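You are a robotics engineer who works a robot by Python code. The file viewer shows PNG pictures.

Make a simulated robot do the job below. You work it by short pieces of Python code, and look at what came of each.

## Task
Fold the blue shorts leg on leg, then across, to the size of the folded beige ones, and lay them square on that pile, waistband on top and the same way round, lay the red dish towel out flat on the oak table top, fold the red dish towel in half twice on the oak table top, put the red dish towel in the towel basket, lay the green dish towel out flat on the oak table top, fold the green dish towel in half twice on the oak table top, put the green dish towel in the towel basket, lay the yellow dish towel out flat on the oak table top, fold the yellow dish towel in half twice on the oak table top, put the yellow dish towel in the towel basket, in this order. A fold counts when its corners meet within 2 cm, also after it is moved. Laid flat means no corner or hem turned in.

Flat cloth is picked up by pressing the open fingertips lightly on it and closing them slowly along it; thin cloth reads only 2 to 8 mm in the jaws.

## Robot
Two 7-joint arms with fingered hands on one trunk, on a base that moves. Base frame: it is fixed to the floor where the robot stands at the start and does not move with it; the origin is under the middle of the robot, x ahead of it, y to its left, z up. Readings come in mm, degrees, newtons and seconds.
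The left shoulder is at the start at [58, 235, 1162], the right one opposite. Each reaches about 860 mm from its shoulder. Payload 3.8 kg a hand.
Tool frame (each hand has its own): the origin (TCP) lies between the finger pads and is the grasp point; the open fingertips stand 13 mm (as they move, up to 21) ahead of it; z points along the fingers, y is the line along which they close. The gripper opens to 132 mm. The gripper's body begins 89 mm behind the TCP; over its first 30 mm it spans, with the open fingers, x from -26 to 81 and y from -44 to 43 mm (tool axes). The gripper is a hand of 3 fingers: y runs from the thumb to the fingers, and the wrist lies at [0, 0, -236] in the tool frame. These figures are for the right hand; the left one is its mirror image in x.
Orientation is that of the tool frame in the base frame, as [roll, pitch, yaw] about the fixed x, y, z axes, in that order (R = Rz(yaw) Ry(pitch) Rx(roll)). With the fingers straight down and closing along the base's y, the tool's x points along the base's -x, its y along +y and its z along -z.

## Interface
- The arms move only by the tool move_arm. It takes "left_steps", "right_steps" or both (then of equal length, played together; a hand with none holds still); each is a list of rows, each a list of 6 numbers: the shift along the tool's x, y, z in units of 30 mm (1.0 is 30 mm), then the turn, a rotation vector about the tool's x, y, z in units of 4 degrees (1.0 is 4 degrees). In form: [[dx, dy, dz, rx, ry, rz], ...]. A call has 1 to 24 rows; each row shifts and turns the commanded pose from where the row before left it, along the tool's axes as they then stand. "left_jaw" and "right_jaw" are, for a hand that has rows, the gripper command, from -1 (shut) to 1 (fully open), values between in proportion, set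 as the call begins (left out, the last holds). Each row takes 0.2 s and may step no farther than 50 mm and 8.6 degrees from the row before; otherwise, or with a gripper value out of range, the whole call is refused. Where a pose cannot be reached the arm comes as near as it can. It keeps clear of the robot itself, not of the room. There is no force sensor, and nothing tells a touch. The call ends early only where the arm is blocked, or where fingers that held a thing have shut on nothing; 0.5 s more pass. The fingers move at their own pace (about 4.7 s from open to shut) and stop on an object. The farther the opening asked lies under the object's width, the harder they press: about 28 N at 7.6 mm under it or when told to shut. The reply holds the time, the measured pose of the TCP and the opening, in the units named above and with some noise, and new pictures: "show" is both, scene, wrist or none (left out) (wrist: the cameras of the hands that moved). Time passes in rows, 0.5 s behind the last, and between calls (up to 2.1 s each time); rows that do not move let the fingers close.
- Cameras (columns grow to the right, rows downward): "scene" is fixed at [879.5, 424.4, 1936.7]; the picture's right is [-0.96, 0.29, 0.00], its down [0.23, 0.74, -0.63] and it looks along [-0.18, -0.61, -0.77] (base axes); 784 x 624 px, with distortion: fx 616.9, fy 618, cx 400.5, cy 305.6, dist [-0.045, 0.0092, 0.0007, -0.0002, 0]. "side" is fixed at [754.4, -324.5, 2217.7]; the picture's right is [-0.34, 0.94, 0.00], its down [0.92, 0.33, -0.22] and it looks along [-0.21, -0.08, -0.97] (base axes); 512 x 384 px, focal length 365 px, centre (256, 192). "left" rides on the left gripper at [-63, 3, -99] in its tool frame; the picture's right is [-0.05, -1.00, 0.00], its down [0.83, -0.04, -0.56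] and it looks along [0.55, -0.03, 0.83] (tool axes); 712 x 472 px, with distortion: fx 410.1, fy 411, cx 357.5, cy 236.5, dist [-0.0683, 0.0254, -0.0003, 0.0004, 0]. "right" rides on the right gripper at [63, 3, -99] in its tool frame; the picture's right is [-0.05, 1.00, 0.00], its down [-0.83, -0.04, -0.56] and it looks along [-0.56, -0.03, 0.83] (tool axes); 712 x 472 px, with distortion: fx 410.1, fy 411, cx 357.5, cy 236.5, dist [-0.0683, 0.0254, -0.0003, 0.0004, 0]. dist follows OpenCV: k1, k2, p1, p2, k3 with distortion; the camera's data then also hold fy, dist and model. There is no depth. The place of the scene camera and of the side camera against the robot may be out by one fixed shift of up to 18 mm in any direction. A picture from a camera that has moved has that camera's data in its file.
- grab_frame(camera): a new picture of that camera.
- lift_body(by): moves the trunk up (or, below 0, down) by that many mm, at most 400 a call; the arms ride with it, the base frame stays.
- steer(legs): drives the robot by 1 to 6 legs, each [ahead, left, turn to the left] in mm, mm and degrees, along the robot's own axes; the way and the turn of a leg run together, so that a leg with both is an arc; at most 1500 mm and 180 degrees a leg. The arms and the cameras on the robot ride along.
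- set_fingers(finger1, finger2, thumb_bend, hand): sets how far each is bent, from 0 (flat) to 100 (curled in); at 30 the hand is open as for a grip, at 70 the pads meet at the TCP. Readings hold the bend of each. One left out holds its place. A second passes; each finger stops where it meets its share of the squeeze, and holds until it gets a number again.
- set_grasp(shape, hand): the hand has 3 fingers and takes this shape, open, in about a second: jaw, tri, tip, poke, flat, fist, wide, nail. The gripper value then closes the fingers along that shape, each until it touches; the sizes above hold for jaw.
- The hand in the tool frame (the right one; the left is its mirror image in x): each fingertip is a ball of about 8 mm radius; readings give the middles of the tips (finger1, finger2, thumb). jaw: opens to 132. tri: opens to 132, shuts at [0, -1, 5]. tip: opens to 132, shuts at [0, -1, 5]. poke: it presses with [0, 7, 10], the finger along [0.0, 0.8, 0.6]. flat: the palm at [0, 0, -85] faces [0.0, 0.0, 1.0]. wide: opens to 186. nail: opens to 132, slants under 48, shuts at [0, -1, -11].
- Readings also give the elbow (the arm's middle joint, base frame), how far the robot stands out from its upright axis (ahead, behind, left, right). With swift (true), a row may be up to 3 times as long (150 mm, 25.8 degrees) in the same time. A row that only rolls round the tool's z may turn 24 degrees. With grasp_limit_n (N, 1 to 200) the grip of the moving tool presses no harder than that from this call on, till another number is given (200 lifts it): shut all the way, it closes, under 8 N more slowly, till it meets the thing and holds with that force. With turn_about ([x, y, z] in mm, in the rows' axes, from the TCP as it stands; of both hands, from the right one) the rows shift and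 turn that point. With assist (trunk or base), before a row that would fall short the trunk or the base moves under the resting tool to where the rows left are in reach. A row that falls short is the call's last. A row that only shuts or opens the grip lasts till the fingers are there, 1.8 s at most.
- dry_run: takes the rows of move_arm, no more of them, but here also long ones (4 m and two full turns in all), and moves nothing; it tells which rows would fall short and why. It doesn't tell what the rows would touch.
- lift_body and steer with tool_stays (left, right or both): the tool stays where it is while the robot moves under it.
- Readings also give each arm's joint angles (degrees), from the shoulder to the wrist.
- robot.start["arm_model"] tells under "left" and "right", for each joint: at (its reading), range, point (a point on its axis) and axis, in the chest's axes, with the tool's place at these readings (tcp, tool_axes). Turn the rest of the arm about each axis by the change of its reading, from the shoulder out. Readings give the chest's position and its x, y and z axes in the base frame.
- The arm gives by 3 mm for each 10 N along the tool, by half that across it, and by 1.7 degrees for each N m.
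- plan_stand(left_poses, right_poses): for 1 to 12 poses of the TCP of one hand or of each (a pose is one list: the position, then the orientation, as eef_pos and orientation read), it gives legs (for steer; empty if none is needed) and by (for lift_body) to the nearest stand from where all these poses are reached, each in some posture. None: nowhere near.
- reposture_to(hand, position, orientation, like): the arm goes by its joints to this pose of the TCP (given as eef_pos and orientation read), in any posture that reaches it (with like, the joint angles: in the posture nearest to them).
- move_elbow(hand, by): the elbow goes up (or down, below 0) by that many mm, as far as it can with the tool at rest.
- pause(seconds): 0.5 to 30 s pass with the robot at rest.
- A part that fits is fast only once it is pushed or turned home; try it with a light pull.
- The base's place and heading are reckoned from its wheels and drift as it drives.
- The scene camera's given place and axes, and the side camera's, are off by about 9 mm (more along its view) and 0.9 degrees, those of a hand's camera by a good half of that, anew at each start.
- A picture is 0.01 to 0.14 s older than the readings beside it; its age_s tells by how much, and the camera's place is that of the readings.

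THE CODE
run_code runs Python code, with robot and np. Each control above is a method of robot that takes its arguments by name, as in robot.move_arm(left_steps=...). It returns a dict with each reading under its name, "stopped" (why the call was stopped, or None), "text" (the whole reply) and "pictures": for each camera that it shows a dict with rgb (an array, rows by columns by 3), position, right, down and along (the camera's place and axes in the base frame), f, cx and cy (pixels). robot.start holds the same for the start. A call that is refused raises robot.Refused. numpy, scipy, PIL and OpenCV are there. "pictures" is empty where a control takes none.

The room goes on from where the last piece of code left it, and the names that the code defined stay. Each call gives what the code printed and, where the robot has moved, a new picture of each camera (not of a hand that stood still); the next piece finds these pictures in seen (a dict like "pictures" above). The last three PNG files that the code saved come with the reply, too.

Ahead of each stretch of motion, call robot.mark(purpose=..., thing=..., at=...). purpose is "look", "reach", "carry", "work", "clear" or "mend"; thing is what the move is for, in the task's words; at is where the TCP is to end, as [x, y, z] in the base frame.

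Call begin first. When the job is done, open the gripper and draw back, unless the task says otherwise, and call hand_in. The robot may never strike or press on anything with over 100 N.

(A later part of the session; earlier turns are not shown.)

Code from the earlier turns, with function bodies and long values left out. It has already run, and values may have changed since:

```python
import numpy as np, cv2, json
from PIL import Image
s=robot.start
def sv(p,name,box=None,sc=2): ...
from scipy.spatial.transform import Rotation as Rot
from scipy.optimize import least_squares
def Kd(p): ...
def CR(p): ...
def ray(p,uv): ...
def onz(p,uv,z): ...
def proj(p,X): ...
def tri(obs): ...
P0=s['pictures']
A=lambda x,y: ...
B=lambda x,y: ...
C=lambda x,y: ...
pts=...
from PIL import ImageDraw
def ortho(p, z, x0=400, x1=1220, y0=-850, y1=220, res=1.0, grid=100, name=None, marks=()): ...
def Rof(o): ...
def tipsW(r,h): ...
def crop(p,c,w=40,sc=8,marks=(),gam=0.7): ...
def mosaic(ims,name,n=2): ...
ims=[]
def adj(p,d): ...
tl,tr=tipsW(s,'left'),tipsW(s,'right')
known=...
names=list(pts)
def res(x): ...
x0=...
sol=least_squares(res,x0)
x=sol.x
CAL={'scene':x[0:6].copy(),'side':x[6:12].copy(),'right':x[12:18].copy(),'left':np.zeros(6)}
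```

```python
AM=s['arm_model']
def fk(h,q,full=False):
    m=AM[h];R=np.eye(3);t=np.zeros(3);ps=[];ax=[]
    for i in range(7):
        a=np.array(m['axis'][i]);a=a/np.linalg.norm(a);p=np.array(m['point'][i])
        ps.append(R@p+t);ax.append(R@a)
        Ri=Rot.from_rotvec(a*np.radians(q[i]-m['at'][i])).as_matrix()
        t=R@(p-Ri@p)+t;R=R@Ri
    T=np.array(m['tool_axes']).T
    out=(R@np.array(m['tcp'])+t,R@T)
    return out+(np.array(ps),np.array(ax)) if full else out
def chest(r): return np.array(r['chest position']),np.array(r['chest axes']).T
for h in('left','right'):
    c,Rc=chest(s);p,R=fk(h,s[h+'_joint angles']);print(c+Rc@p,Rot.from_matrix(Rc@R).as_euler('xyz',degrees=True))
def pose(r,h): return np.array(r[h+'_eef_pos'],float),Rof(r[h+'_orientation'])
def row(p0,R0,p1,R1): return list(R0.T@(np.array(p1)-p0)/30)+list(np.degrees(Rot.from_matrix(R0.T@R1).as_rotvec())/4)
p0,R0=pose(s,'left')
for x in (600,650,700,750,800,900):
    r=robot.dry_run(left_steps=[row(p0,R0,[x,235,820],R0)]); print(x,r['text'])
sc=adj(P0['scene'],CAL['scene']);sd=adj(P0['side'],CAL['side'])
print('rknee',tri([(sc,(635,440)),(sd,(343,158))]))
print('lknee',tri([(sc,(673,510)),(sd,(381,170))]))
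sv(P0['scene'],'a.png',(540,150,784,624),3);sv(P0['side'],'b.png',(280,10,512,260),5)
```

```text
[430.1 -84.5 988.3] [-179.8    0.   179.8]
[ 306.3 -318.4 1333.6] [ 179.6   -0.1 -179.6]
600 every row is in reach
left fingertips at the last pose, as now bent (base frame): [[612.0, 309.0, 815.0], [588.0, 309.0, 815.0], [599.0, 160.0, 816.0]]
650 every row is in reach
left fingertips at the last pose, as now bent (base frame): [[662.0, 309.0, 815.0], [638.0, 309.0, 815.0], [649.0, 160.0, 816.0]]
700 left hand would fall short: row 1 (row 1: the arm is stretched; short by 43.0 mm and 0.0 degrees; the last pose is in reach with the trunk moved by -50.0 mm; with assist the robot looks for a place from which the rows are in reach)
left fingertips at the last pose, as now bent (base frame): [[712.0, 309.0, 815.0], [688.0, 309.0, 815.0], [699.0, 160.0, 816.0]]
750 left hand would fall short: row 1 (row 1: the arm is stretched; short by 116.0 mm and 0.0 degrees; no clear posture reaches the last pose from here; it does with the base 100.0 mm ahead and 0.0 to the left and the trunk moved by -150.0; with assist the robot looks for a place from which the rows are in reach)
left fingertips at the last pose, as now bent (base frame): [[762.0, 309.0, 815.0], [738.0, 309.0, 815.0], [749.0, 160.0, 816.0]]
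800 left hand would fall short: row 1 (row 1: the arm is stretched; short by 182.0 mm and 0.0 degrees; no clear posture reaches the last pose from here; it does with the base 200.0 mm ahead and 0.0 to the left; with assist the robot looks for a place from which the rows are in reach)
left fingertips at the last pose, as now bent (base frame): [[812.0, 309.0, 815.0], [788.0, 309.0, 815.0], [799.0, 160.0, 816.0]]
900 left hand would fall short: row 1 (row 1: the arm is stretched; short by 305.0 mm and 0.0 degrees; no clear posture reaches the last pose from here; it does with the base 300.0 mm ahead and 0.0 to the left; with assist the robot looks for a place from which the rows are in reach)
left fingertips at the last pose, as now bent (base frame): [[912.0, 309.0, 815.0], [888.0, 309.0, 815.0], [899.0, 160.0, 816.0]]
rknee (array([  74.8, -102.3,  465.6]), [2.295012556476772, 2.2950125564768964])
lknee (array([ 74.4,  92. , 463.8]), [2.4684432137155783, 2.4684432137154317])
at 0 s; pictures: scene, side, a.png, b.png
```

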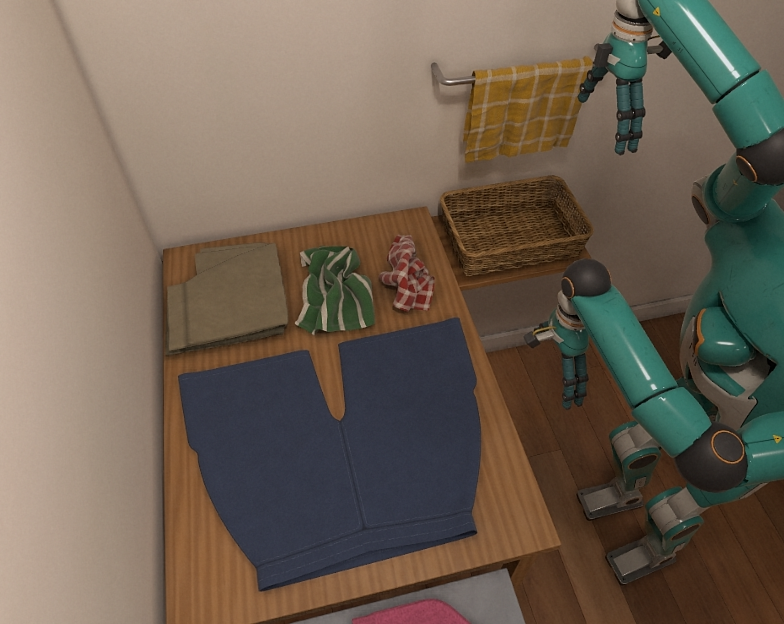

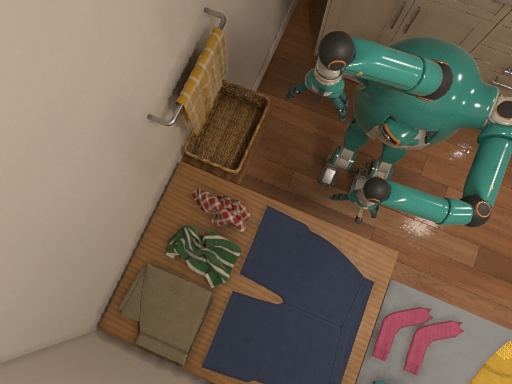

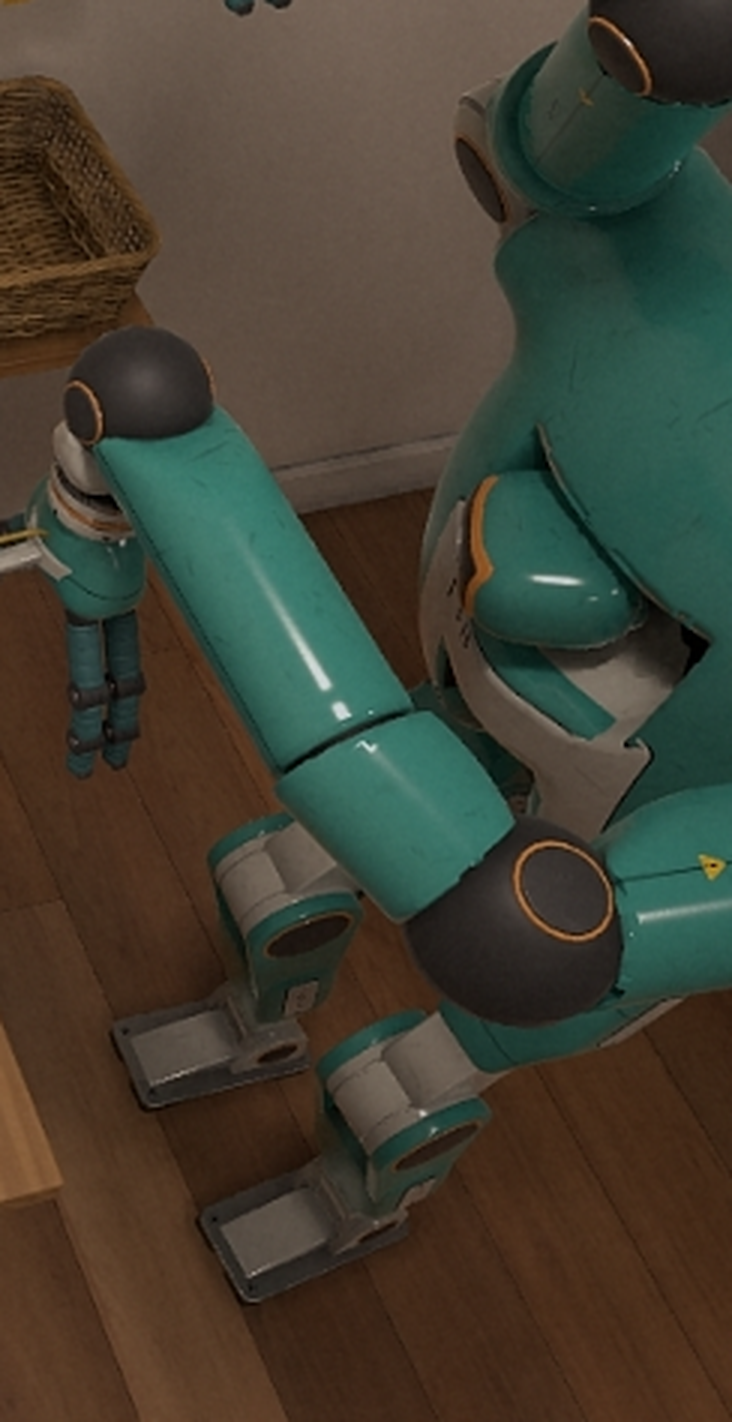

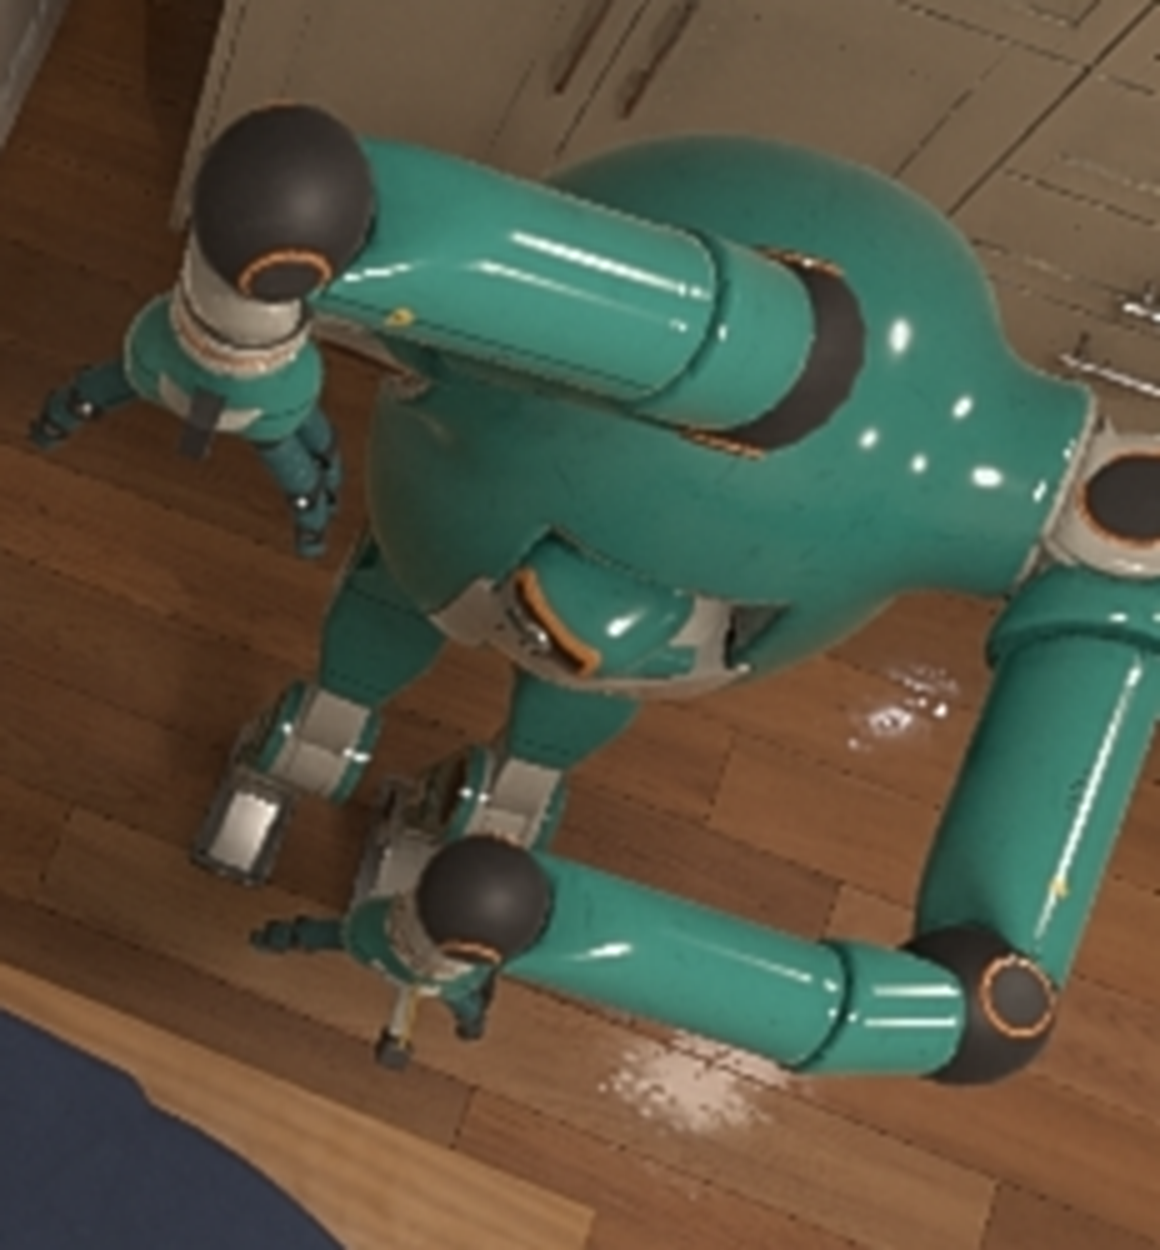

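```python
for p in ([1100,235,820],[1150,235,820],[1250,235,820],[300,1300,820],[300,1500,820]):
    print(p,robot.plan_stand(left_poses=[p+[180,0,180]])['text'].replace('\n',' '))
def ony(p,uv,y):
    v=ray(p,uv)[0];o=p['position'];return o+v*(y-o[1])/v[1]
for a in [(460,450),(435,510),(421,580),(422,640),(440,690),(480,740),(520,780)]:
    print(a,ony(sc,(540+a[0]/3,150+a[1]/3),0))
lf=P0['left']
for uv in [(275,400),(215,400),(195,425),(235,270),(235,205)]:
    print(uv,ony(lf,uv,0),ony(lf,uv,95))
print('basket',tri([(sc,A(945,205)),(sd,B(548,607))]),tri([(sc,A(1358,160)),(sd,B(665,345))]),tri([(sc,A(905,45)),(sd,B(368,520))]))
print('shelf',tri([(sc,A(962,322)),(sd,B(558,640))]))
print('rail',tri([(sc,(434,66)),(sd,B(240,408))]),tri([(sc,(443,83)),(sd,B(318,432))]),tri([(sc,(474,71)),(sd,B(343,358))]),tri([(sc,(590,58)),(sd,B(478,98))]))
rt=adj(P0['right'],CAL['right'])
for k,a,b,c in [('foldL',A(441,432),B(464,1030),C(622,657)),('foldR',A(405,191),B(238,925),C(370,648)),('wbL',A(87,511),B(358,1279),C(633,806)),('wbR',A(83,319),B(194,1203),C(482,804)),('hem1',A(166,220),B(145,1099),C(396,767)),('hem2',A(180,206),B(135,1075),C(377,755))]:
    print(k,tri([(sc,a),(sd,b),(rt,c)]))
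sv(np.clip(255*(lf['rgb']/255.)**.55,0,255).astype('u1'),'a.png',None,2)
sv(np.clip(255*(P0['scene']['rgb']/255.)**.55,0,255).astype('u1'),'b.png',(420,460,680,624),5)
sv(np.clip(255*(P0['right']['rgb']/255.)**.55,0,255).astype('u1'),'c.png',(100,0,660,200),2.6)
```

```text
[1100, 235, 820] legs: [[450.0, 525.0, 0.0], [0.0, 0.0, -90.0]] by: 0.0
[1150, 235, 820] legs: [[450.0, 525.0, 0.0], [0.0, 0.0, -90.0]] by: -100.0
[1250, 235, 820] legs: None by: None
[300, 1300, 820] legs: [[150.0, 600.0, 0.0]] by: 0.0
[300, 1500, 820] legs: [[75.0, 825.0, 0.0]] by: 0.0
(460, 450) [ 299.4    0.  1232.4]
(435, 510) [ 292.3    0.  1181.8]
(421, 580) [ 271.5    0.  1112.2]
(422, 640) [ 240.9    0.  1040.9]
(440, 690) [197.2   0.  967.5]
(480, 740) [125.9   0.  873.9]
(520, 780) [ 51.5   0.  783.4]
(275, 400) [ 41.1   0.  782.2] [-485.7   95.   425.7]
(215, 400) [255.4   0.  928.9] [-20.9  95.  743.9]
(195, 425) [275.2   0.  958.5] [ 22.   95.  808.2]
(235, 270) [300.4   0.  850.4] [ 76.6  95.  573.8]
(235, 205) [343.3   0.  829.2] [169.6  95.  527.7]
basket (array([ 445.7, -518.7,  876.8]), [11.701452010773291, 11.701452010773307]) (array([  85.3, -506.4,  840. ]), [3.6332170617526147, 3.6332170617524002]) (array([ 403.3, -750.5,  837.9]), [5.133135253855363, 5.133135253855434])
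shelf (array([ 433.3, -512.1,  735.6]), [0.11622167701726856, 0.1162216770174154])
rail (array([ 438.5, -777.6, 1197.7]), [0.7436708525377309, 0.7436708525375936]) (array([ 438.7, -707.4, 1196.8]), [3.5780191376898354, 3.5780191376897488]) (array([ 372.4, -706.2, 1215. ]), [0.4431815792509248, 0.4431815792507341]) (array([  99.8, -690.1, 1215.4]), [0.28927523995939675, 0.28927523995931403])
foldL (array([ 878.4, -443.5,  825.2]), [3.4069654126762834, 2.4213965030088236, 5.279519626848764])
foldR (array([ 862.7, -710.8,  819.1]), [1.1193225063818522, 1.4481645629452975, 2.301125466686443])
wbL (array([1140.5, -454.8,  820. ]), [2.6320626422250766, 3.0934082807868877, 2.0040938096180003])
wbR (array([1131.1, -640.9,  822.7]), [1.2973798456697931, 0.8441686695977876, 0.589556090268777])
hem1 (array([1057.3, -730.5,  823. ]), [0.6204698989507293, 0.6695943894304707, 0.25057974575304093])
hem2 (array([1043.6, -752.5,  815.3]), [3.0526078148956395, 3.4471376825279636, 0.9559430762297292])
at 0 s; pictures: scene, side, a.png, b.png, c.png
```

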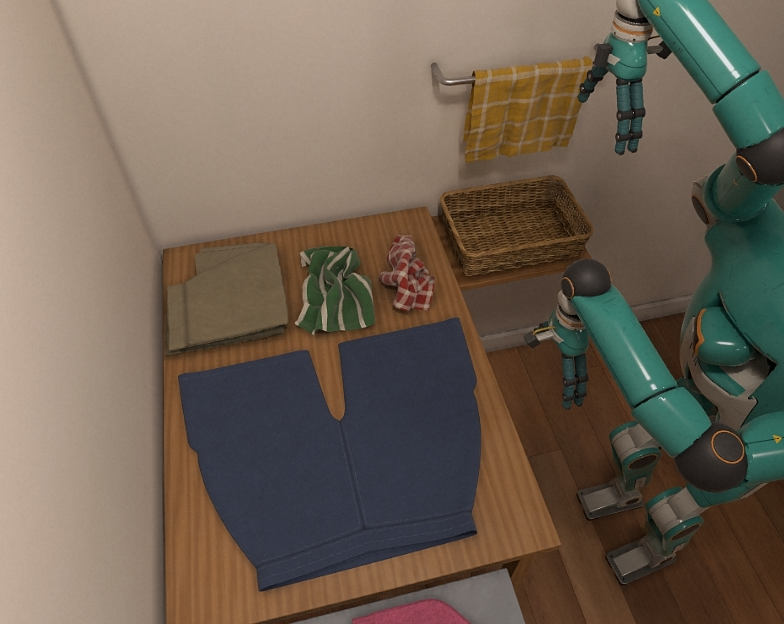

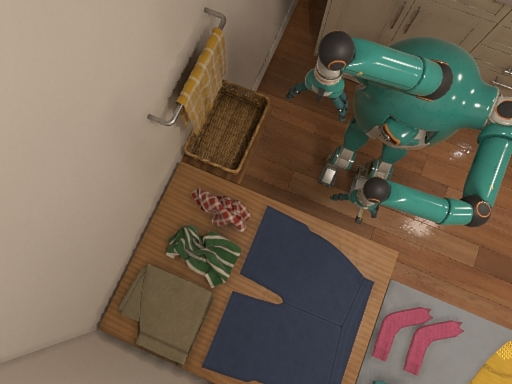

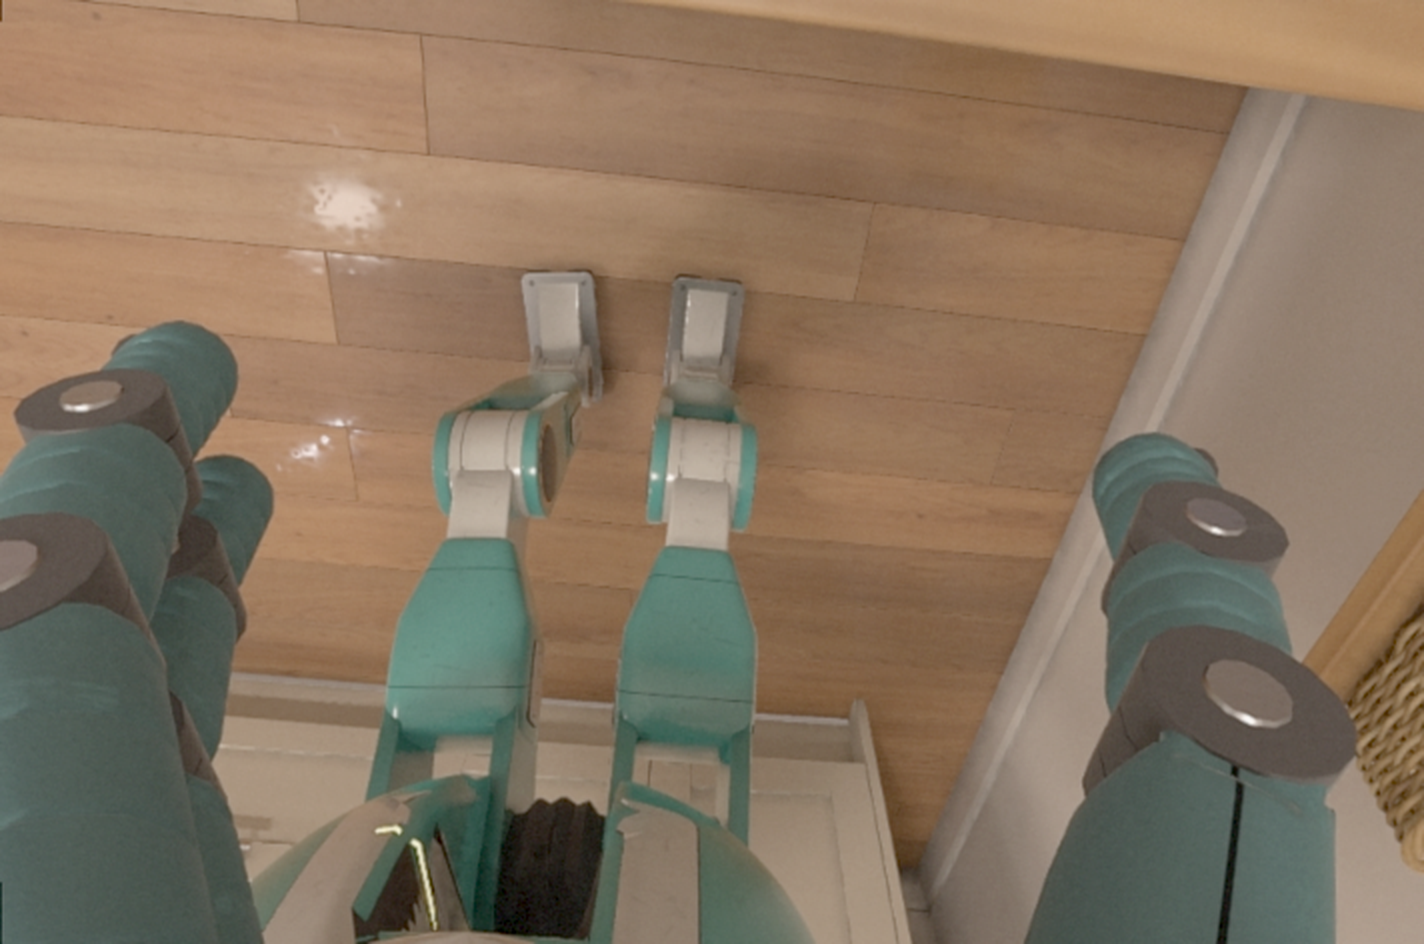

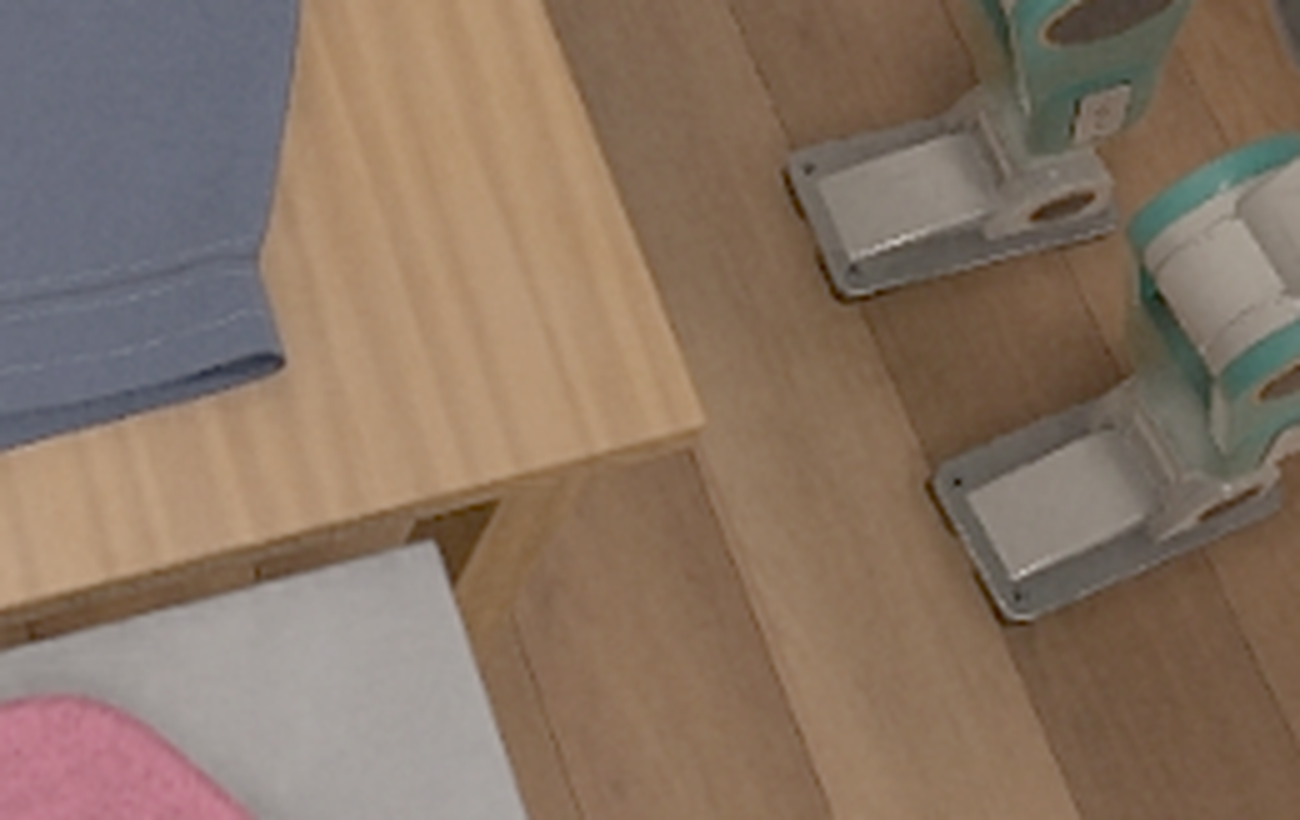

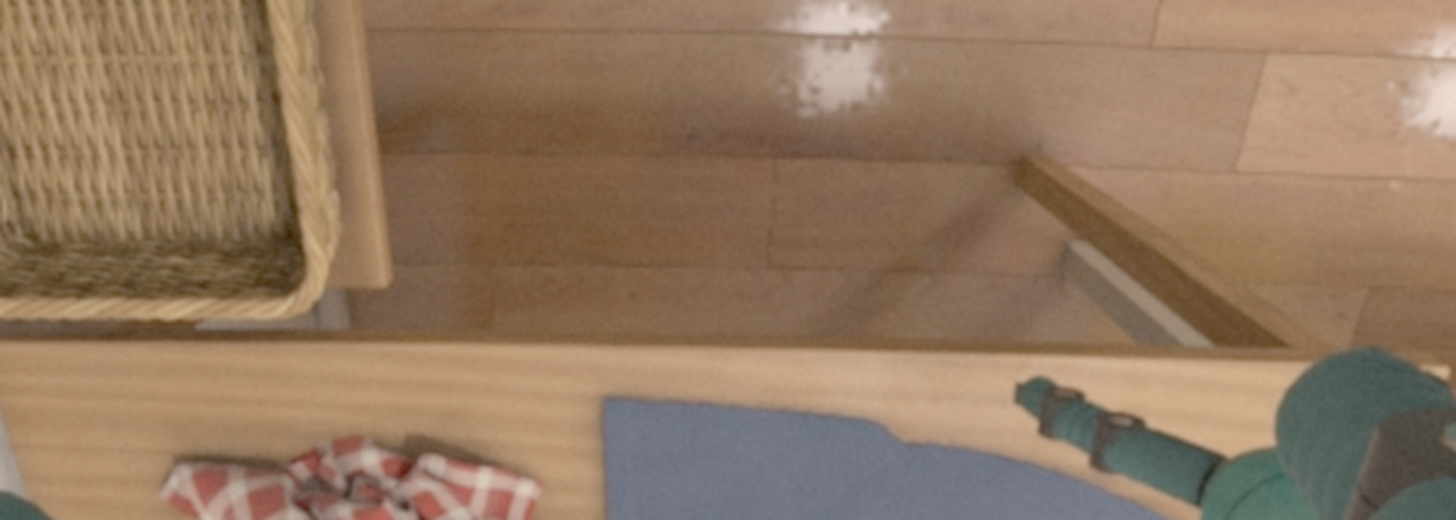

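```python
sil=[(sc,(540+a/3,150+b/3)) for a,b in[(470,410),(445,470),(425,540),(420,600),(428,660),(445,700)]]
sil+=[(sd,(280+a/5,10+b/5)) for a,b in[(370,460),(375,410),(380,530),(405,580),(440,615),(520,668),(600,695),(680,695),(760,672),(560,178),(640,147),(730,137),(820,150),(900,185),(960,235)]]
sil+=[(lf,(a/2,b/2)) for a,b in[(255,885),(300,845),(370,805),(470,775),(625,785),(700,815),(760,860),(810,930)]]
rays=[(p['position'],ray(p,u)[0]) for p,u in sil]
def er(x):
    c=np.array([x[0],0,x[1]]);R=Rot.from_euler('y',x[5],degrees=True).as_matrix();M=R.T/np.array(x[2:5])[:,None]
    o=[]
    for p,v in rays:
        a=M@(p-c);b=M@v;b/=np.linalg.norm(b);o.append((np.linalg.norm(np.cross(a,b))-1)*200)
    return np.r_[o,(x[5]-16)/3]
e=least_squares(er,[-40,1000,180,200,260,16]);print(e.x,e.fun)
x=e.x;u,v=np.meshgrid(np.linspace(0,2*np.pi,200),np.linspace(0,np.pi,200))
EGG=(np.stack([x[2]*np.cos(u)*np.sin(v),x[3]*np.sin(u)*np.sin(v),x[4]*np.cos(v)],-1).reshape(-1,3)@Rot.from_euler('y',x[5],degrees=True).as_matrix().T)+[x[0],0,x[1]]
for z in(780,800,820,850,900,950,1000,1050,1100):
    m=abs(EGG[:,2]-z)<5
    if m.any():print(z,EGG[m,0].max().round(),EGG[m,1].max().round())
```

```text
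[-19.1 992.6 172.4 203.5 253.8   2.5] [ 1.3 -0.4  1.2  2.4  1.8 -2.  -1.8 -2.5  0.1 -0.  -3.5 -3.2  1.4  0.4 -4.7  0.   1.   0.1 -0.7 -0.6  0.6  4.2  5.8  4.  -0.3 -3.5 -0.8  0.9 -2.
 -4.5]
780 74.0 116.0
800 91.0 135.0
820 105.0 152.0
850 123.0 171.0
900 141.0 191.0
950 150.0 201.0
1000 153.0 203.0
1050 151.0 199.0
1100 141.0 186.0
at 0 s; pictures: none, as the robot has not moved
```

```python
Rz=lambda a:Rot.from_euler('z',a,degrees=True).as_matrix()
CH0=(np.array([12.4-1.3,0,1148.6]),Rot.from_euler('y',16.43,degrees=True).as_matrix())
def chestAt(b,ch=None):
    c,R=ch or CH0; return np.array([b[0],b[1],0])+Rz(b[2])@c,Rz(b[2])@R
def ik(h,p,R,ch,q0,wq=0.02,iters=80):
    c,Rc=ch;pt=Rc.T@(np.array(p,float)-c);Rt=Rc.T@R
    lo,hi=np.array(AM[h]['range']).T;q=np.clip(np.array(q0,float),lo+1,hi-1)
    for it in range(iters):
        pp,RR,ps,ax=fk(h,q,True)
        e=np.r_[pt-pp,200*Rot.from_matrix(Rt@RR.T).as_rotvec()]
        if np.linalg.norm(e)<.2:break
        J=np.r_[np.cross(ax,pp-ps).T,200*ax.T]*np.pi/180
        w=np.clip(np.minimum(q-lo,hi-q)/25,.03,1)
        dq=w*(J.T@np.linalg.solve((J*w)@J.T+.3*np.eye(6),e))
        dq*=min(1,15/np.abs(dq).max());q=np.clip(q+dq,lo+.5,hi-.5)
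    return q,float(np.linalg.norm(e)),c+Rc@ps[3]
def bestik(h,p,R,ch,n=14,seed=0,show=False):
    rg=np.random.default_rng(seed);lo,hi=np.array(AM[h]['range']).T;out=[]
    for k in range(n):
        q0=np.array([70,30,-40,60,-40,60,0.])+rg.normal(size=7)*[25,20,45,20,70,40,90]
        q,e,el=ik(h,p,R,ch,q0);out.append((e,np.minimum(q-lo,hi-q).min(),q,el))
    out.sort(key=lambda o:(o[0]>1 and o[0],-o[1]))
    if show:
        for o in out[:show]:print('  ',h,round(o[0],1),round(o[1]),o[2].round(),o[3].round())
    return out[0]
def ori(ydir,tilt=0,tdir=0):
    # tool y heading ydir (deg, thumb->fingers) with the fingers down, then fingers leaned by tilt toward heading tdir
    y=np.array([np.cos(np.radians(ydir)),np.sin(np.radians(ydir)),0]);z=np.array([0,0,-1.]);R=np.c_[np.cross(y,z),y,z]
    a=np.array([np.sin(np.radians(tdir)),-np.cos(np.radians(tdir)),0])
    return Rot.from_rotvec(a*np.radians(tilt)).as_matrix()@R
print(ori(90,30,0))
ch=chestAt((350,-170,6))
for yd in(125,305):
    print('R grasp',yd);bestik('right',[1112,-376,818],ori(yd,30,35),ch,show=3)
    print('R rel');bestik('right',[505,-360,830],ori(yd+110,25,35),chestAt((50,-170,6)),show=3)
for yd in(45,225):
    print('L grasp',yd);bestik('left',[1012,78,818],ori(yd,22,-45),ch,show=3)
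    print('L rel');bestik('left',[640,95,830],ori(yd-90,25,-45),chestAt((50,-170,6)),show=3)
```

```text
[[-0.9  0.   0.5]
 [ 0.   1.   0. ]
 [-0.5  0.  -0.9]]
R grasp 125
   right 0.2 39 [  94.   47. -100.   41.  -52.   40.   62.] [ 738. -493. 1125.]
   right 0.1 39 [ 87.  47. -81.  41. -72.  46.  66.] [ 732. -501. 1102.]
   right 0.1 39 [ 89.  47. -85.  41. -68.  45.  65.] [ 734. -500. 1107.]
R rel
   right 0.0 15 [  32.   62.  -21.  129. -126.   80.    5.] [ 253. -657.  991.]
   right 0.2 14 [  65.   84.  -67.  130. -122.   54.   23.] [ 302. -674. 1137.]
   right 0.1 14 [  92.   85. -101.  130. -126.   43.   33.] [ 325. -655. 1197.]
R grasp 305
   right 0.2 39 [  91.   47.  -92.   41.  -61.   42. -116.] [ 736. -498. 1115.]
   right 0.1 39 [ 87.  47. -81.  41. 109. -46.  66.] [ 732. -501. 1102.]
   right 0.1 39 [  85.   47.  -73.   41.  -79.   48. -113.] [ 730. -503. 1092.]
R rel
   right 0.1 15 [ 38.  71. -32. 129.  57. -71.  11.] [ 269. -674. 1041.]
   right 0.1 14 [ 46.  77. -44. 130.  58. -64.  16.] [ 282. -678. 1081.]
   right 0.1 14 [ 118.   79. -132.  130.   46.  -32.   49.] [ 350. -618. 1254.]
L grasp 45
   left 0.1 49 [ 95.  44. -91.  51. 113. -52.  59.] [ 672.  209. 1128.]
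   left 0.1 49 [  88.   43.  -74.   51.  -82.   59. -119.] [ 666.  213. 1099.]
   left 0.1 49 [  84.   42.  -63.   51.  -91.   63. -119.] [ 662.  212. 1081.]
L rel
   left 0.1 63 [ 88.  61. -84.  81.  99. -47. -16.] [ 316.  293. 1138.]
   left 0.1 53 [ 72.  57. -56.  81.  83. -62. -16.] [ 300.  294. 1071.]
   left 0.1 45 [ 66.  51. -42.  80.  75. -70. -18.] [ 294.  283. 1034.]
L grasp 225
   left 0.2 49 [ 92.  44. -84.  51. -74.  55.  60.] [ 669.  212. 1115.]
   left 0.2 49 [ 93.  44. -86.  51. -72.  54.  60.] [ 670.  211. 1119.]
   left 0.1 48 [ 98.  44. -99.  51. -60.  49.  57.] [ 675.  204. 1139.]
L rel
   left 0.1 63 [ 84.  61. -76.  81. -86.  51. -15.] [ 311.  296. 1121.]
   left 0.1 61 [ 81.  60. -71.  81. -88.  54. -15.] [ 309.  297. 1110.]
   left 0.1 49 [ 97.  61. -98.  81. -72.  40. -18.] [ 324.  284. 1168.]
at 0 s; pictures: none, as the robot has not moved
```

```python
print('cabinet',onz(sd,B(825,192),0),onz(lf,(430,352),0),onz(lf,(200,345),0))
for b in[(350,-140,8),(355,-140,12),(355,-170,10)]:
    ch=chestAt(b);print(b)
    for t in(18,22,26):
        q,e,el=ik('right',[1110,-372,818],ori(305,t,35),ch,[87,47,-81,41,109,-46,66]);print('  R',t,round(e,1),q.round(),el.round())
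    for t in(14,18,22):
        q,e,el=ik('left',[1008,72,818],ori(50,t,-40),ch,[95,44,-91,51,113,-52,59]);print('  L',t,round(e,1),q.round(),el.round())
    ch=chestAt((b[0]-300,b[1]+16,b[2]))
    for t in(0,25):
        q,e,el=ik('right',[512,-345,830],ori(55,t,35),ch,[60,60,-60,100,60,-60,16]);print('  R rel',round(e,1),q.round(),el.round())
        q,e,el=ik('left',[650,85,830],ori(-50,t,-40),ch,[80,60,-70,80,90,-50,-16]);print('  L rel',round(e,1),q.round(),el.round())
```

```text
cabinet [-746.5 -436.     0. ] [-770.1 -428.7    0. ] [-771.6  479.1    0. ]
(350, -140, 8)
  R 18 1.1 [ 91.  36. -82.  11. 112. -63.  53.] [ 755. -392. 1097.]
  R 22 0.2 [ 89.  46. -82.  31. 110. -56.  61.] [ 747. -448. 1106.]
  R 26 0.1 [ 87.  50. -81.  39. 110. -50.  64.] [ 739. -475. 1107.]
  L 14 0.1 [ 99.  32. -95.  41. 111. -59.  68.] [ 685.  180. 1129.]
  L 18 0.1 [ 99.  36. -95.  48. 110. -54.  70.] [ 679.  203. 1132.]
  L 22 0.1 [ 97.  39. -94.  53. 110. -49.  71.] [ 672.  221. 1132.]
  R rel 0.1 [ 67.  75. -59. 114.  81. -81.   8.] [ 351. -592. 1115.]
  L rel 0.2 [ 96.  33. -80.  51.  91. -80. -20.] [ 382.  206. 1120.]
  R rel 0.2 [ 50.  89. -54. 129.  61. -51.  16.] [ 281. -643. 1141.]
  L rel 0.1 [ 85.  51. -74.  79.  84. -54. -11.] [ 328.  309. 1104.]
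(355, -140, 12)
  R 18 0.1 [ 88.  53. -84.  39. 109. -58.  67.] [ 764. -460. 1117.]
  R 22 0.1 [ 86.  57. -83.  46. 109. -52.  69.] [ 756. -482. 1119.]
  R 26 0.1 [ 84.  60. -83.  51. 108. -47.  70.] [ 748. -500. 1120.]
  L 14 0.2 [100.  23. -94.  31. 112. -62.  63.] [ 677.  157. 1118.]
  L 18 0.2 [ 99.  28. -94.  40. 111. -56.  66.] [ 672.  186. 1123.]
  L 22 0.1 [ 98.  32. -93.  47. 111. -51.  68.] [ 665.  208. 1125.]
  R rel 0.0 [ 63.  82. -58. 119.  81. -78.  10.] [ 362. -596. 1130.]
  L rel 0.2 [ 98.  26. -80.  44.  91. -80. -24.] [ 374.  189. 1117.]
  R rel 0.1 [ 45.  96. -53. 133.  59. -46.  21.] [ 296. -638. 1169.]
  L rel 0.0 [ 87.  45. -74.  76.  85. -55. -14.] [ 322.  301. 1100.]
(355, -170, 10)
  R 18 0.2 [ 90.  46. -85.  34. 108. -58.  68.] [ 764. -465. 1113.]
  R 22 0.1 [ 89.  51. -85.  43. 107. -53.  71.] [ 757. -491. 1116.]
  R 26 0.1 [ 87.  54. -84.  49. 107. -47.  73.] [ 750. -511. 1117.]
  L 14 0.2 [ 99.  31. -94.  38. 112. -61.  63.] [ 679.  159. 1125.]
  L 18 0.1 [ 98.  35. -94.  45. 112. -55.  65.] [ 672.  182. 1128.]
  L 22 0.1 [ 97.  39. -93.  50. 111. -51.  66.] [ 664.  201. 1128.]
  R rel 0.1 [ 67.  74. -59. 117.  80. -83.  13.] [ 375. -607. 1110.]
  L rel 0.1 [ 96.  33. -80.  49.  91. -80. -24.] [ 374.  189. 1120.]
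  R rel 0.2 [ 51.  87. -54. 133.  57. -55.  23.] [ 309. -661. 1132.]
  L rel 0.1 [ 85.  51. -73.  77.  87. -54. -17.] [ 316.  290. 1103.]
at 0 s; pictures: none, as the robot has not moved
```

```python
b1=np.array([352,-140,12.]);ch0=chest(s)
tg={}
for h,W,R,q0 in[('left',[975,70,925],ori(50,16,-40),[99,28,-94,45,111,-56,66]),('right',[1070,-365,925],ori(305,18,35),[88,53,-84,45,109,-58,67])]:
    p=Rz(-b1[2])@(np.array(W)-[b1[0],b1[1],0]);R=Rz(-b1[2])@R
    q,e,el=ik(h,p,R,ch0,q0);tg[h]=(p,R,q);print(h,p,e,q)
    qs=np.array(s[h+'_joint angles'])
    for t in np.linspace(0,1,9):
        pp,RR,ps,ax=fk(h,qs+(q-qs)*t,True);W_=lambda v:(ch0[0]+ch0[1]@v).round()
        print('  ',W_(pp),W_(ps[5]),W_(ps[3]))
```

```text
left [653.   75.9 925. ] 0.01659796156179535 [110.2  40.  -94.8  60.3 111.  -62.7  77.6]
   [430. -84. 988.] [ 430.  -84. 1225.] [ 380.  206. 1172.]
   [ 373. -150. 1004.] [ 457.  -70. 1210.] [ 380.  217. 1176.]
   [ 369. -213. 1067.] [ 483.  -52. 1197.] [ 381.  228. 1180.]
   [ 439. -251. 1137.] [ 509.  -30. 1185.] [ 380.  240. 1184.]
   [ 561. -240. 1168.] [ 534.   -5. 1175.] [ 380.  251. 1188.]
   [ 683. -174. 1139.] [ 557.   24. 1166.] [ 379.  262. 1192.]
   [ 749.  -76. 1062.] [ 578.   55. 1160.] [ 377.  274. 1196.]
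   [733.  18. 976.] [ 597.   90. 1155.] [ 375.  286. 1200.]
   [653.  76. 925.] [ 613.  127. 1152.] [ 372.  298. 1204.]
right [ 655.5 -369.4  925. ] 0.14864774791157168 [ 97.6  68.9 -86.1  64.8 104.9 -62.9  82.1]
   [ 306. -318. 1334.] [ 307. -320. 1570.] [ 199.  -83. 1423.]
   [ 285. -484. 1404.] [ 248. -364. 1604.] [ 239. -129. 1419.]
   [ 190. -572. 1544.] [ 207. -354. 1634.] [ 273. -175. 1404.]
   [ 113. -507. 1720.] [ 211. -302. 1653.] [ 302. -219. 1380.]
   [ 170. -311. 1842.] [ 273. -238. 1642.] [ 324. -263. 1348.]
   [ 384. -109. 1804.] [ 380. -196. 1584.] [ 337. -308. 1311.]
   [ 640.  -41. 1569.] [ 498. -204. 1472.] [ 339. -355. 1269.]
   [ 760. -153. 1221.] [ 581. -274. 1316.] [ 326. -403. 1228.]
   [ 656. -369.  925.] [ 588. -398. 1150.] [ 297. -451. 1191.]
at 0 s; pictures: none, as the robot has not moved
```

```python
for h,q0 in[('left',[100,35,-80,55,-75,66,-105]),('right',[97,69,-86,65,-75,63,-98]),('right',[120,60,-110,65,-45,63,-110])]:
    p,R,_=tg[h]
    q,e,el=ik(h,p,R,ch0,q0);print(h,p,e,q)
    qs=np.array(s[h+'_joint angles'])
    for t in np.linspace(0,1,9):
        pp,RR,ps,ax=fk(h,qs+(q-qs)*t,True);W_=lambda v:(ch0[0]+ch0[1]@v).round()
        print('  ',W_(pp),W_(ps[5]),W_(ps[3]))
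from scipy.spatial.transform import Slerp
def interp(p0,R0,p1,R1,n,via=None):
    rv=Rot.from_matrix(R0.T@R1).as_rotvec()
    return [(p0+(np.array(p1,float)-p0)*t,R0@Rot.from_rotvec(rv*t).as_matrix()) for t in np.arange(1,n+1)/n]
def rows(p0,R0,path):
    o=[]
    for p,R in path: o.append([float(v) for v in row(p0,R0,p,R)]);p0,R0=np.array(p,float),R
    return o
p0,R0=pose(s,'right');p1,R1,_=tg['right']
pm=(p0+p1)/2+[40,0,0];Rm=ori(190,9,20)
path=interp(p0,R0,pm,Rm,12)+interp(pm,Rm,p1,R1,12)
print(robot.dry_run(right_steps=rows(p0,R0,path))['text'])
q=np.array(s['right_joint angles'])
for p,R in path[::2]:
    q,e,el=ik('right',p,R,ch0,q);print(round(e),q.round(),el.round())
```

```text
left [653.   75.9 925. ] 0.11152443611356619 [ 104.6   39.8  -82.9   60.2  -79.    68.4 -100.7]
   [430. -84. 988.] [ 430.  -84. 1225.] [ 380.  206. 1172.]
   [454. -76. 977.] [ 458.  -68. 1213.] [ 381.  218. 1173.]
   [480. -64. 967.] [ 485.  -48. 1203.] [ 381.  231. 1173.]
   [507. -50. 957.] [ 511.  -26. 1192.] [ 381.  243. 1174.]
   [536. -32. 948.] [ 536.   -0. 1182.] [ 380.  255. 1175.]
   [565. -11. 940.] [ 559.   28. 1173.] [ 379.  267. 1176.]
   [595.  14. 934.] [ 579.   59. 1165.] [ 378.  280. 1177.]
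   [624.  43. 929.] [ 598.   92. 1158.] [ 376.  292. 1178.]
   [653.  76. 925.] [ 613.  127. 1152.] [ 373.  304. 1178.]
right [ 655.5 -369.4  925. ] 0.06488490183049328 [ 97.5  68.9 -85.9  64.9 -75.2  63.  -97.8]
   [ 306. -318. 1334.] [ 307. -320. 1570.] [ 199.  -83. 1423.]
   [ 198. -420. 1380.] [ 248. -364. 1604.] [ 239. -129. 1419.]
   [  71. -417. 1451.] [ 207. -354. 1634.] [ 274. -175. 1404.]
   [   7. -303. 1533.] [ 212. -303. 1652.] [ 302. -220. 1380.]
   [  71. -133. 1579.] [ 273. -239. 1642.] [ 324. -264. 1348.]
   [ 259.   -0. 1535.] [ 380. -197. 1584.] [ 337. -309. 1310.]
   [ 489.   13. 1379.] [ 498. -204. 1472.] [ 339. -355. 1269.]
   [ 648. -124. 1147.] [ 581. -274. 1316.] [ 326. -404. 1227.]
   [ 656. -369.  925.] [ 588. -398. 1150.] [ 297. -451. 1191.]
right [ 655.5 -369.4  925. ] 0.052149921964777704 [ 114.2   66.4 -118.4   64.6  -53.3   51.3 -104.4]
   [ 306. -318. 1334.] [ 307. -320. 1570.] [ 199.  -83. 1423.]
   [ 187. -424. 1398.] [ 215. -352. 1621.] [ 227. -126. 1426.]
   [  38. -411. 1474.] [ 151. -315. 1659.] [ 252. -165. 1420.]
   [ -46. -271. 1547.] [ 149. -231. 1675.] [ 276. -202. 1406.]
   [  12.  -70. 1576.] [ 223. -141. 1656.] [ 299. -240. 1384.]
   [ 211.   81. 1517.] [ 353.  -95. 1586.] [ 317. -280. 1354.]
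   [ 464.   85. 1355.] [ 494. -123. 1463.] [ 328. -325. 1318.]
   [ 643.  -84. 1130.] [ 586. -232. 1305.] [ 325. -375. 1279.]
   [ 656. -369.  925.] [ 588. -398. 1150.] [ 305. -427. 1242.]
every row is in reach
right fingertips at the last pose, as now bent (base frame): [[696.0, -433.0, 924.0], [675.0, -441.0, 916.0], [627.0, -300.0, 921.0]]
0 [165.   1.  99.  92.  40. 113.  13.] [ 208.  -80. 1416.]
0 [161.  -0. 101.  94.  46. 108.  -2.] [ 227.  -78. 1400.]
0 [159.  -0. 106.  95.  51. 102. -16.] [ 240.  -80. 1390.]
0 [157.   1. 111.  95.  55.  97. -30.] [ 253.  -87. 1383.]
0 [154.   3. 117.  93.  58.  91. -44.] [ 267.  -99. 1378.]
0 [152.   7. 123.  90.  60.  86. -58.] [ 283. -118. 1371.]
0 [149.   9. 128.  87.  62.  80. -73.] [ 297. -133. 1362.]
0 [146.  11. 132.  86.  64.  74. -90.] [ 309. -143. 1351.]
0 [ 143.   13.  135.   84.   66.   69. -107.] [ 322. -155. 1336.]
0 [ 139.   15.  138.   80.   69.   65. -125.] [ 336. -170. 1318.]
0 [ 134.   17.  141.   76.   71.   63. -142.] [ 351. -188. 1295.]
0 [ 128.   19.  143.   69.   74.   62. -158.] [ 364. -208. 1265.]
at 0 s; pictures: scene, side
```

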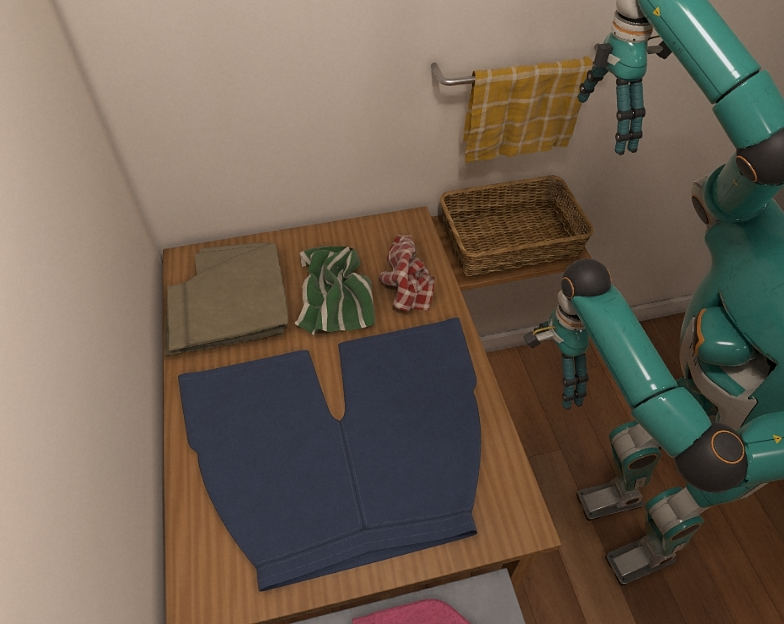

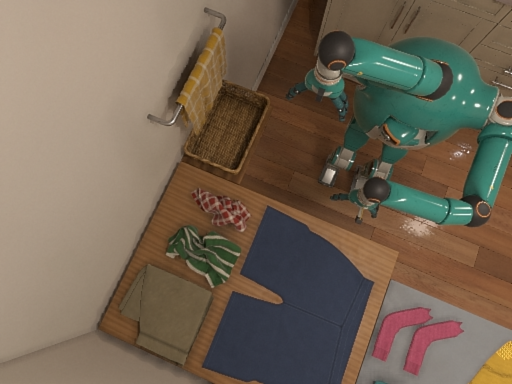

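```python
LOG=[]
eul=lambda R:[float(v) for v in Rot.from_matrix(R).as_euler('xyz',degrees=True)]
fl=lambda v:[float(a) for a in v]
def brief(r):
    global last
    last=r;LOG.append({k:v for k,v in r.items() if k!='pictures'})
    print('t',r['t'],'stopped',r['stopped'],'base',r['robot x, y, heading'],'chest',r['chest position'],'trunk',r['trunk travel left (down, up)'])
    for h in('left','right'):
        print(' ',h,r[h+'_eef_pos'],r[h+'_orientation'],'gap',r[h+'_finger_gap'],'q',np.round(r[h+'_joint angles']),'el',np.round(r[h+'_elbow']))
robot.mark(purpose='reach',thing='blue shorts',at=fl(tg['left'][0]))
p0,R0=pose(s,'left');p1,R1,_=tg['left']
r=robot.move_arm(left_steps=rows(p0,R0,interp(p0,R0,p1,R1,10)),left_jaw=2*48/132-1);brief(r);print(r['text'])
robot.mark(purpose='reach',thing='blue shorts',at=fl(tg['right'][0]))
try:
    r=robot.reposture_to(hand='right',position=fl(tg['right'][0]),orientation=eul(tg['right'][1]),like=[92,66,-78,65,100,-66,82]);brief(r)
except robot.Refused as e: print('refused',e)
```

```text
t 2.5 stopped None base [1.3, 2.1, -0.1] chest [12.5, -0.0, 1148.6] trunk [-444.0, 38.0]
  left [653.1, 76.0, 925.0] [-179.9, 15.9, 127.9] gap 47.2 q [  96.   37.  -63.   60.  -95.   79. -100.] el [ 373.  304. 1134.]
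  right [306.5, -318.4, 1334.0] [179.7, 0.0, -179.6] gap 131.8 q [167.   1.  97.  91.  37. 115.  20.] el [ 199.  -83. 1423.]
t: 2.5
left_eef_pos: [653.1, 76.0, 925.0]
left_orientation: [-179.9, 15.9, 127.9]
left_finger_gap: 47.2
left_shape: jaw
left_bend: [55.0, 55.0, 56.0]
left_fingertips: [[-11.7, 32.5, 4.3], [12.4, 32.0, 4.9], [-0.6, -33.1, 3.8]]
left_joint angles: [95.5, 37.0, -62.6, 59.9, -95.3, 78.7, -100.4]
left_elbow: [372.9, 304.2, 1134.0]
right_eef_pos: [306.5, -318.4, 1334.0]
right_orientation: [179.7, 0.0, -179.6]
right_finger_gap: 131.8
right_shape: jaw
right_bend: [30.0, 30.0, 30.0]
right_fingertips: [[11.9, 74.0, 5.5], [-11.2, 74.4, 4.7], [0.4, -75.4, 4.1]]
right_joint angles: [166.7, 1.3, 97.3, 90.7, 37.1, 115.4, 20.1]
right_elbow: [199.0, -82.8, 1422.8]
left joints allow a turn about the tool's z of: [70.0, -270.0]
trunk travel left (down, up): [-444.0, 38.0]
robot x, y, heading: [1.3, 2.1, -0.1]
stands out: [710.0, 280.0, 380.0, 400.0]
chest position: [12.5, -0.0, 1148.6]
chest axes: [[0.9591, 0.0, -0.2829], [0.0, 1.0, 0.0], [0.2829, 0.0, 0.9591]]
t 12.5 stopped None base [1.3, 2.1, -0.1] chest [12.0, -0.1, 1149.1] trunk [-444.0, 38.0]
  left [652.3, 76.3, 925.1] [-180.0, 15.9, 128.0] gap 47.6 q [  95.   37.  -63.   60.  -95.   79. -100.] el [ 372.  305. 1134.]
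  right [654.8, -369.7, 925.2] [-180.0, -18.1, 22.9] gap 131.8 q [ 94.  69. -80.  65. 102. -65.  83.] el [ 295. -454. 1182.]
at 13 s; pictures: scene, right, left, side
```

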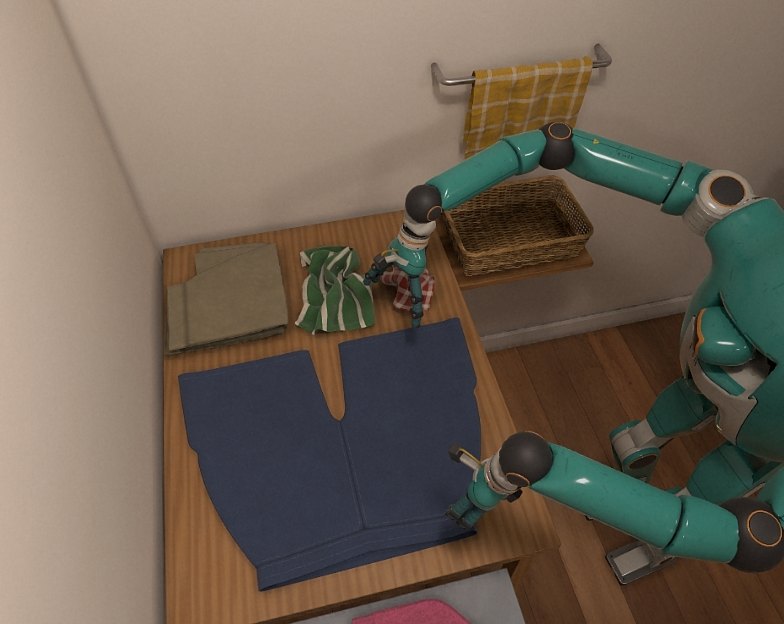

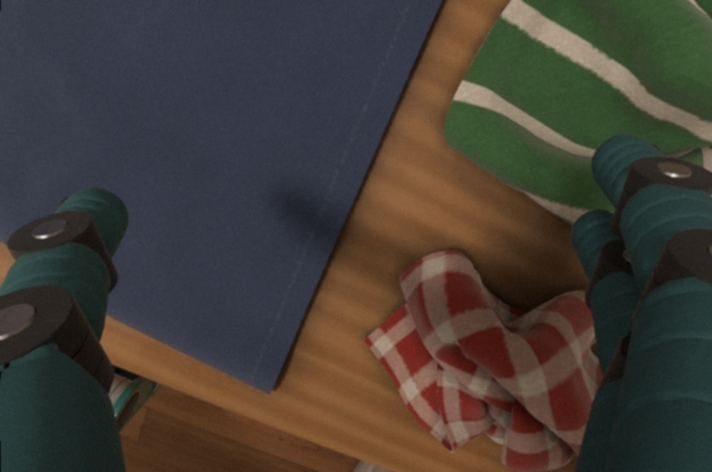

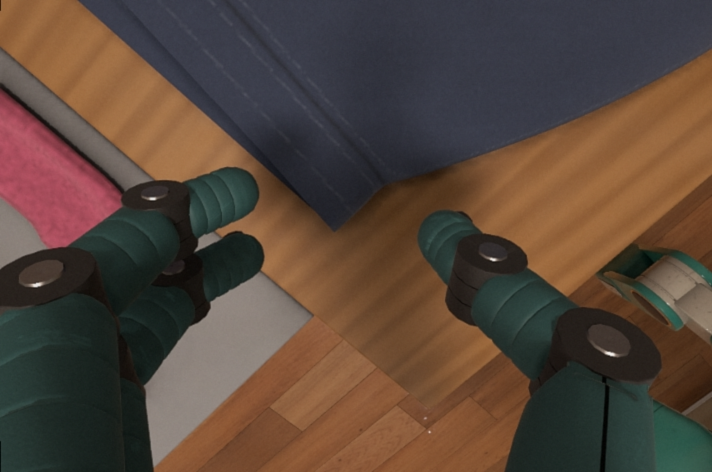

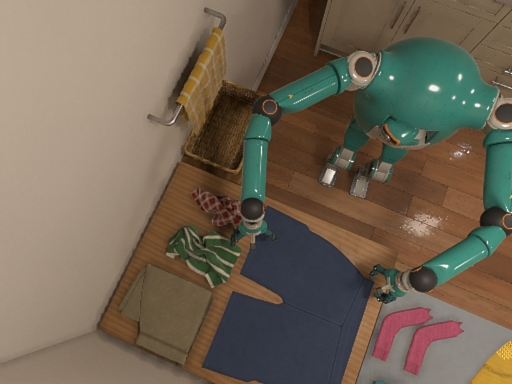

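```python
P1=dict(seen);r1=last
cal=lambda p,n:adj(p,CAL[n])
ims=[]
for cam in('scene','side'):
    for h in('left','right'):
        uv=proj(cal(P1[cam],cam),tipsW(r1,h)); print(cam,h,uv.round(1).tolist()); ims.append(crop(P1[cam],uv.mean(0),40,8,uv,.5))
mosaic(ims,'a.png')
ims=[]
for h in('left','right'):
    uv=proj(cal(P1[h],h),tipsW(r1,h));print(h,uv.round(1).tolist())
    ims+=[crop(P1[h],(uv[0]+uv[1])/2,80,4,uv,.5),crop(P1[h],uv[2],80,4,uv,.5)]
mosaic(ims,'b.png')
print(proj(P1['left'],[[634,102.3,805.9],[495,164.7,800]]),proj(cal(P1['right'],'right'),[496.8,-368.4,806.3]))
mosaic([crop(P1['left'],(360,205),40,8),crop(P1['left'],(420,410),40,8),crop(P1['right'],(272,390),40,8),crop(P0['scene'],(470,525),20,16)],'c.png')
```

```text
scene left [[451.2, 508.1], [462.8, 517.4], [477.2, 481.6]]
scene right [[365.9, 282.3], [374.0, 279.3], [414.9, 323.1]]
side left [[375.8, 295.0], [381.3, 292.5], [371.2, 275.1]]
side right [[231.6, 245.2], [231.4, 239.0], [274.0, 239.8]]
left [[243.4, 176.4], [253.3, 246.3], [469.7, 221.7]]
right [[620.7, 168.3], [600.2, 239.9], [100.9, 223.6]]
[[349.3 220. ]
 [440.8 404.4]] [274.  396.3]
at 13 s; pictures: a.png, b.png, c.png
```

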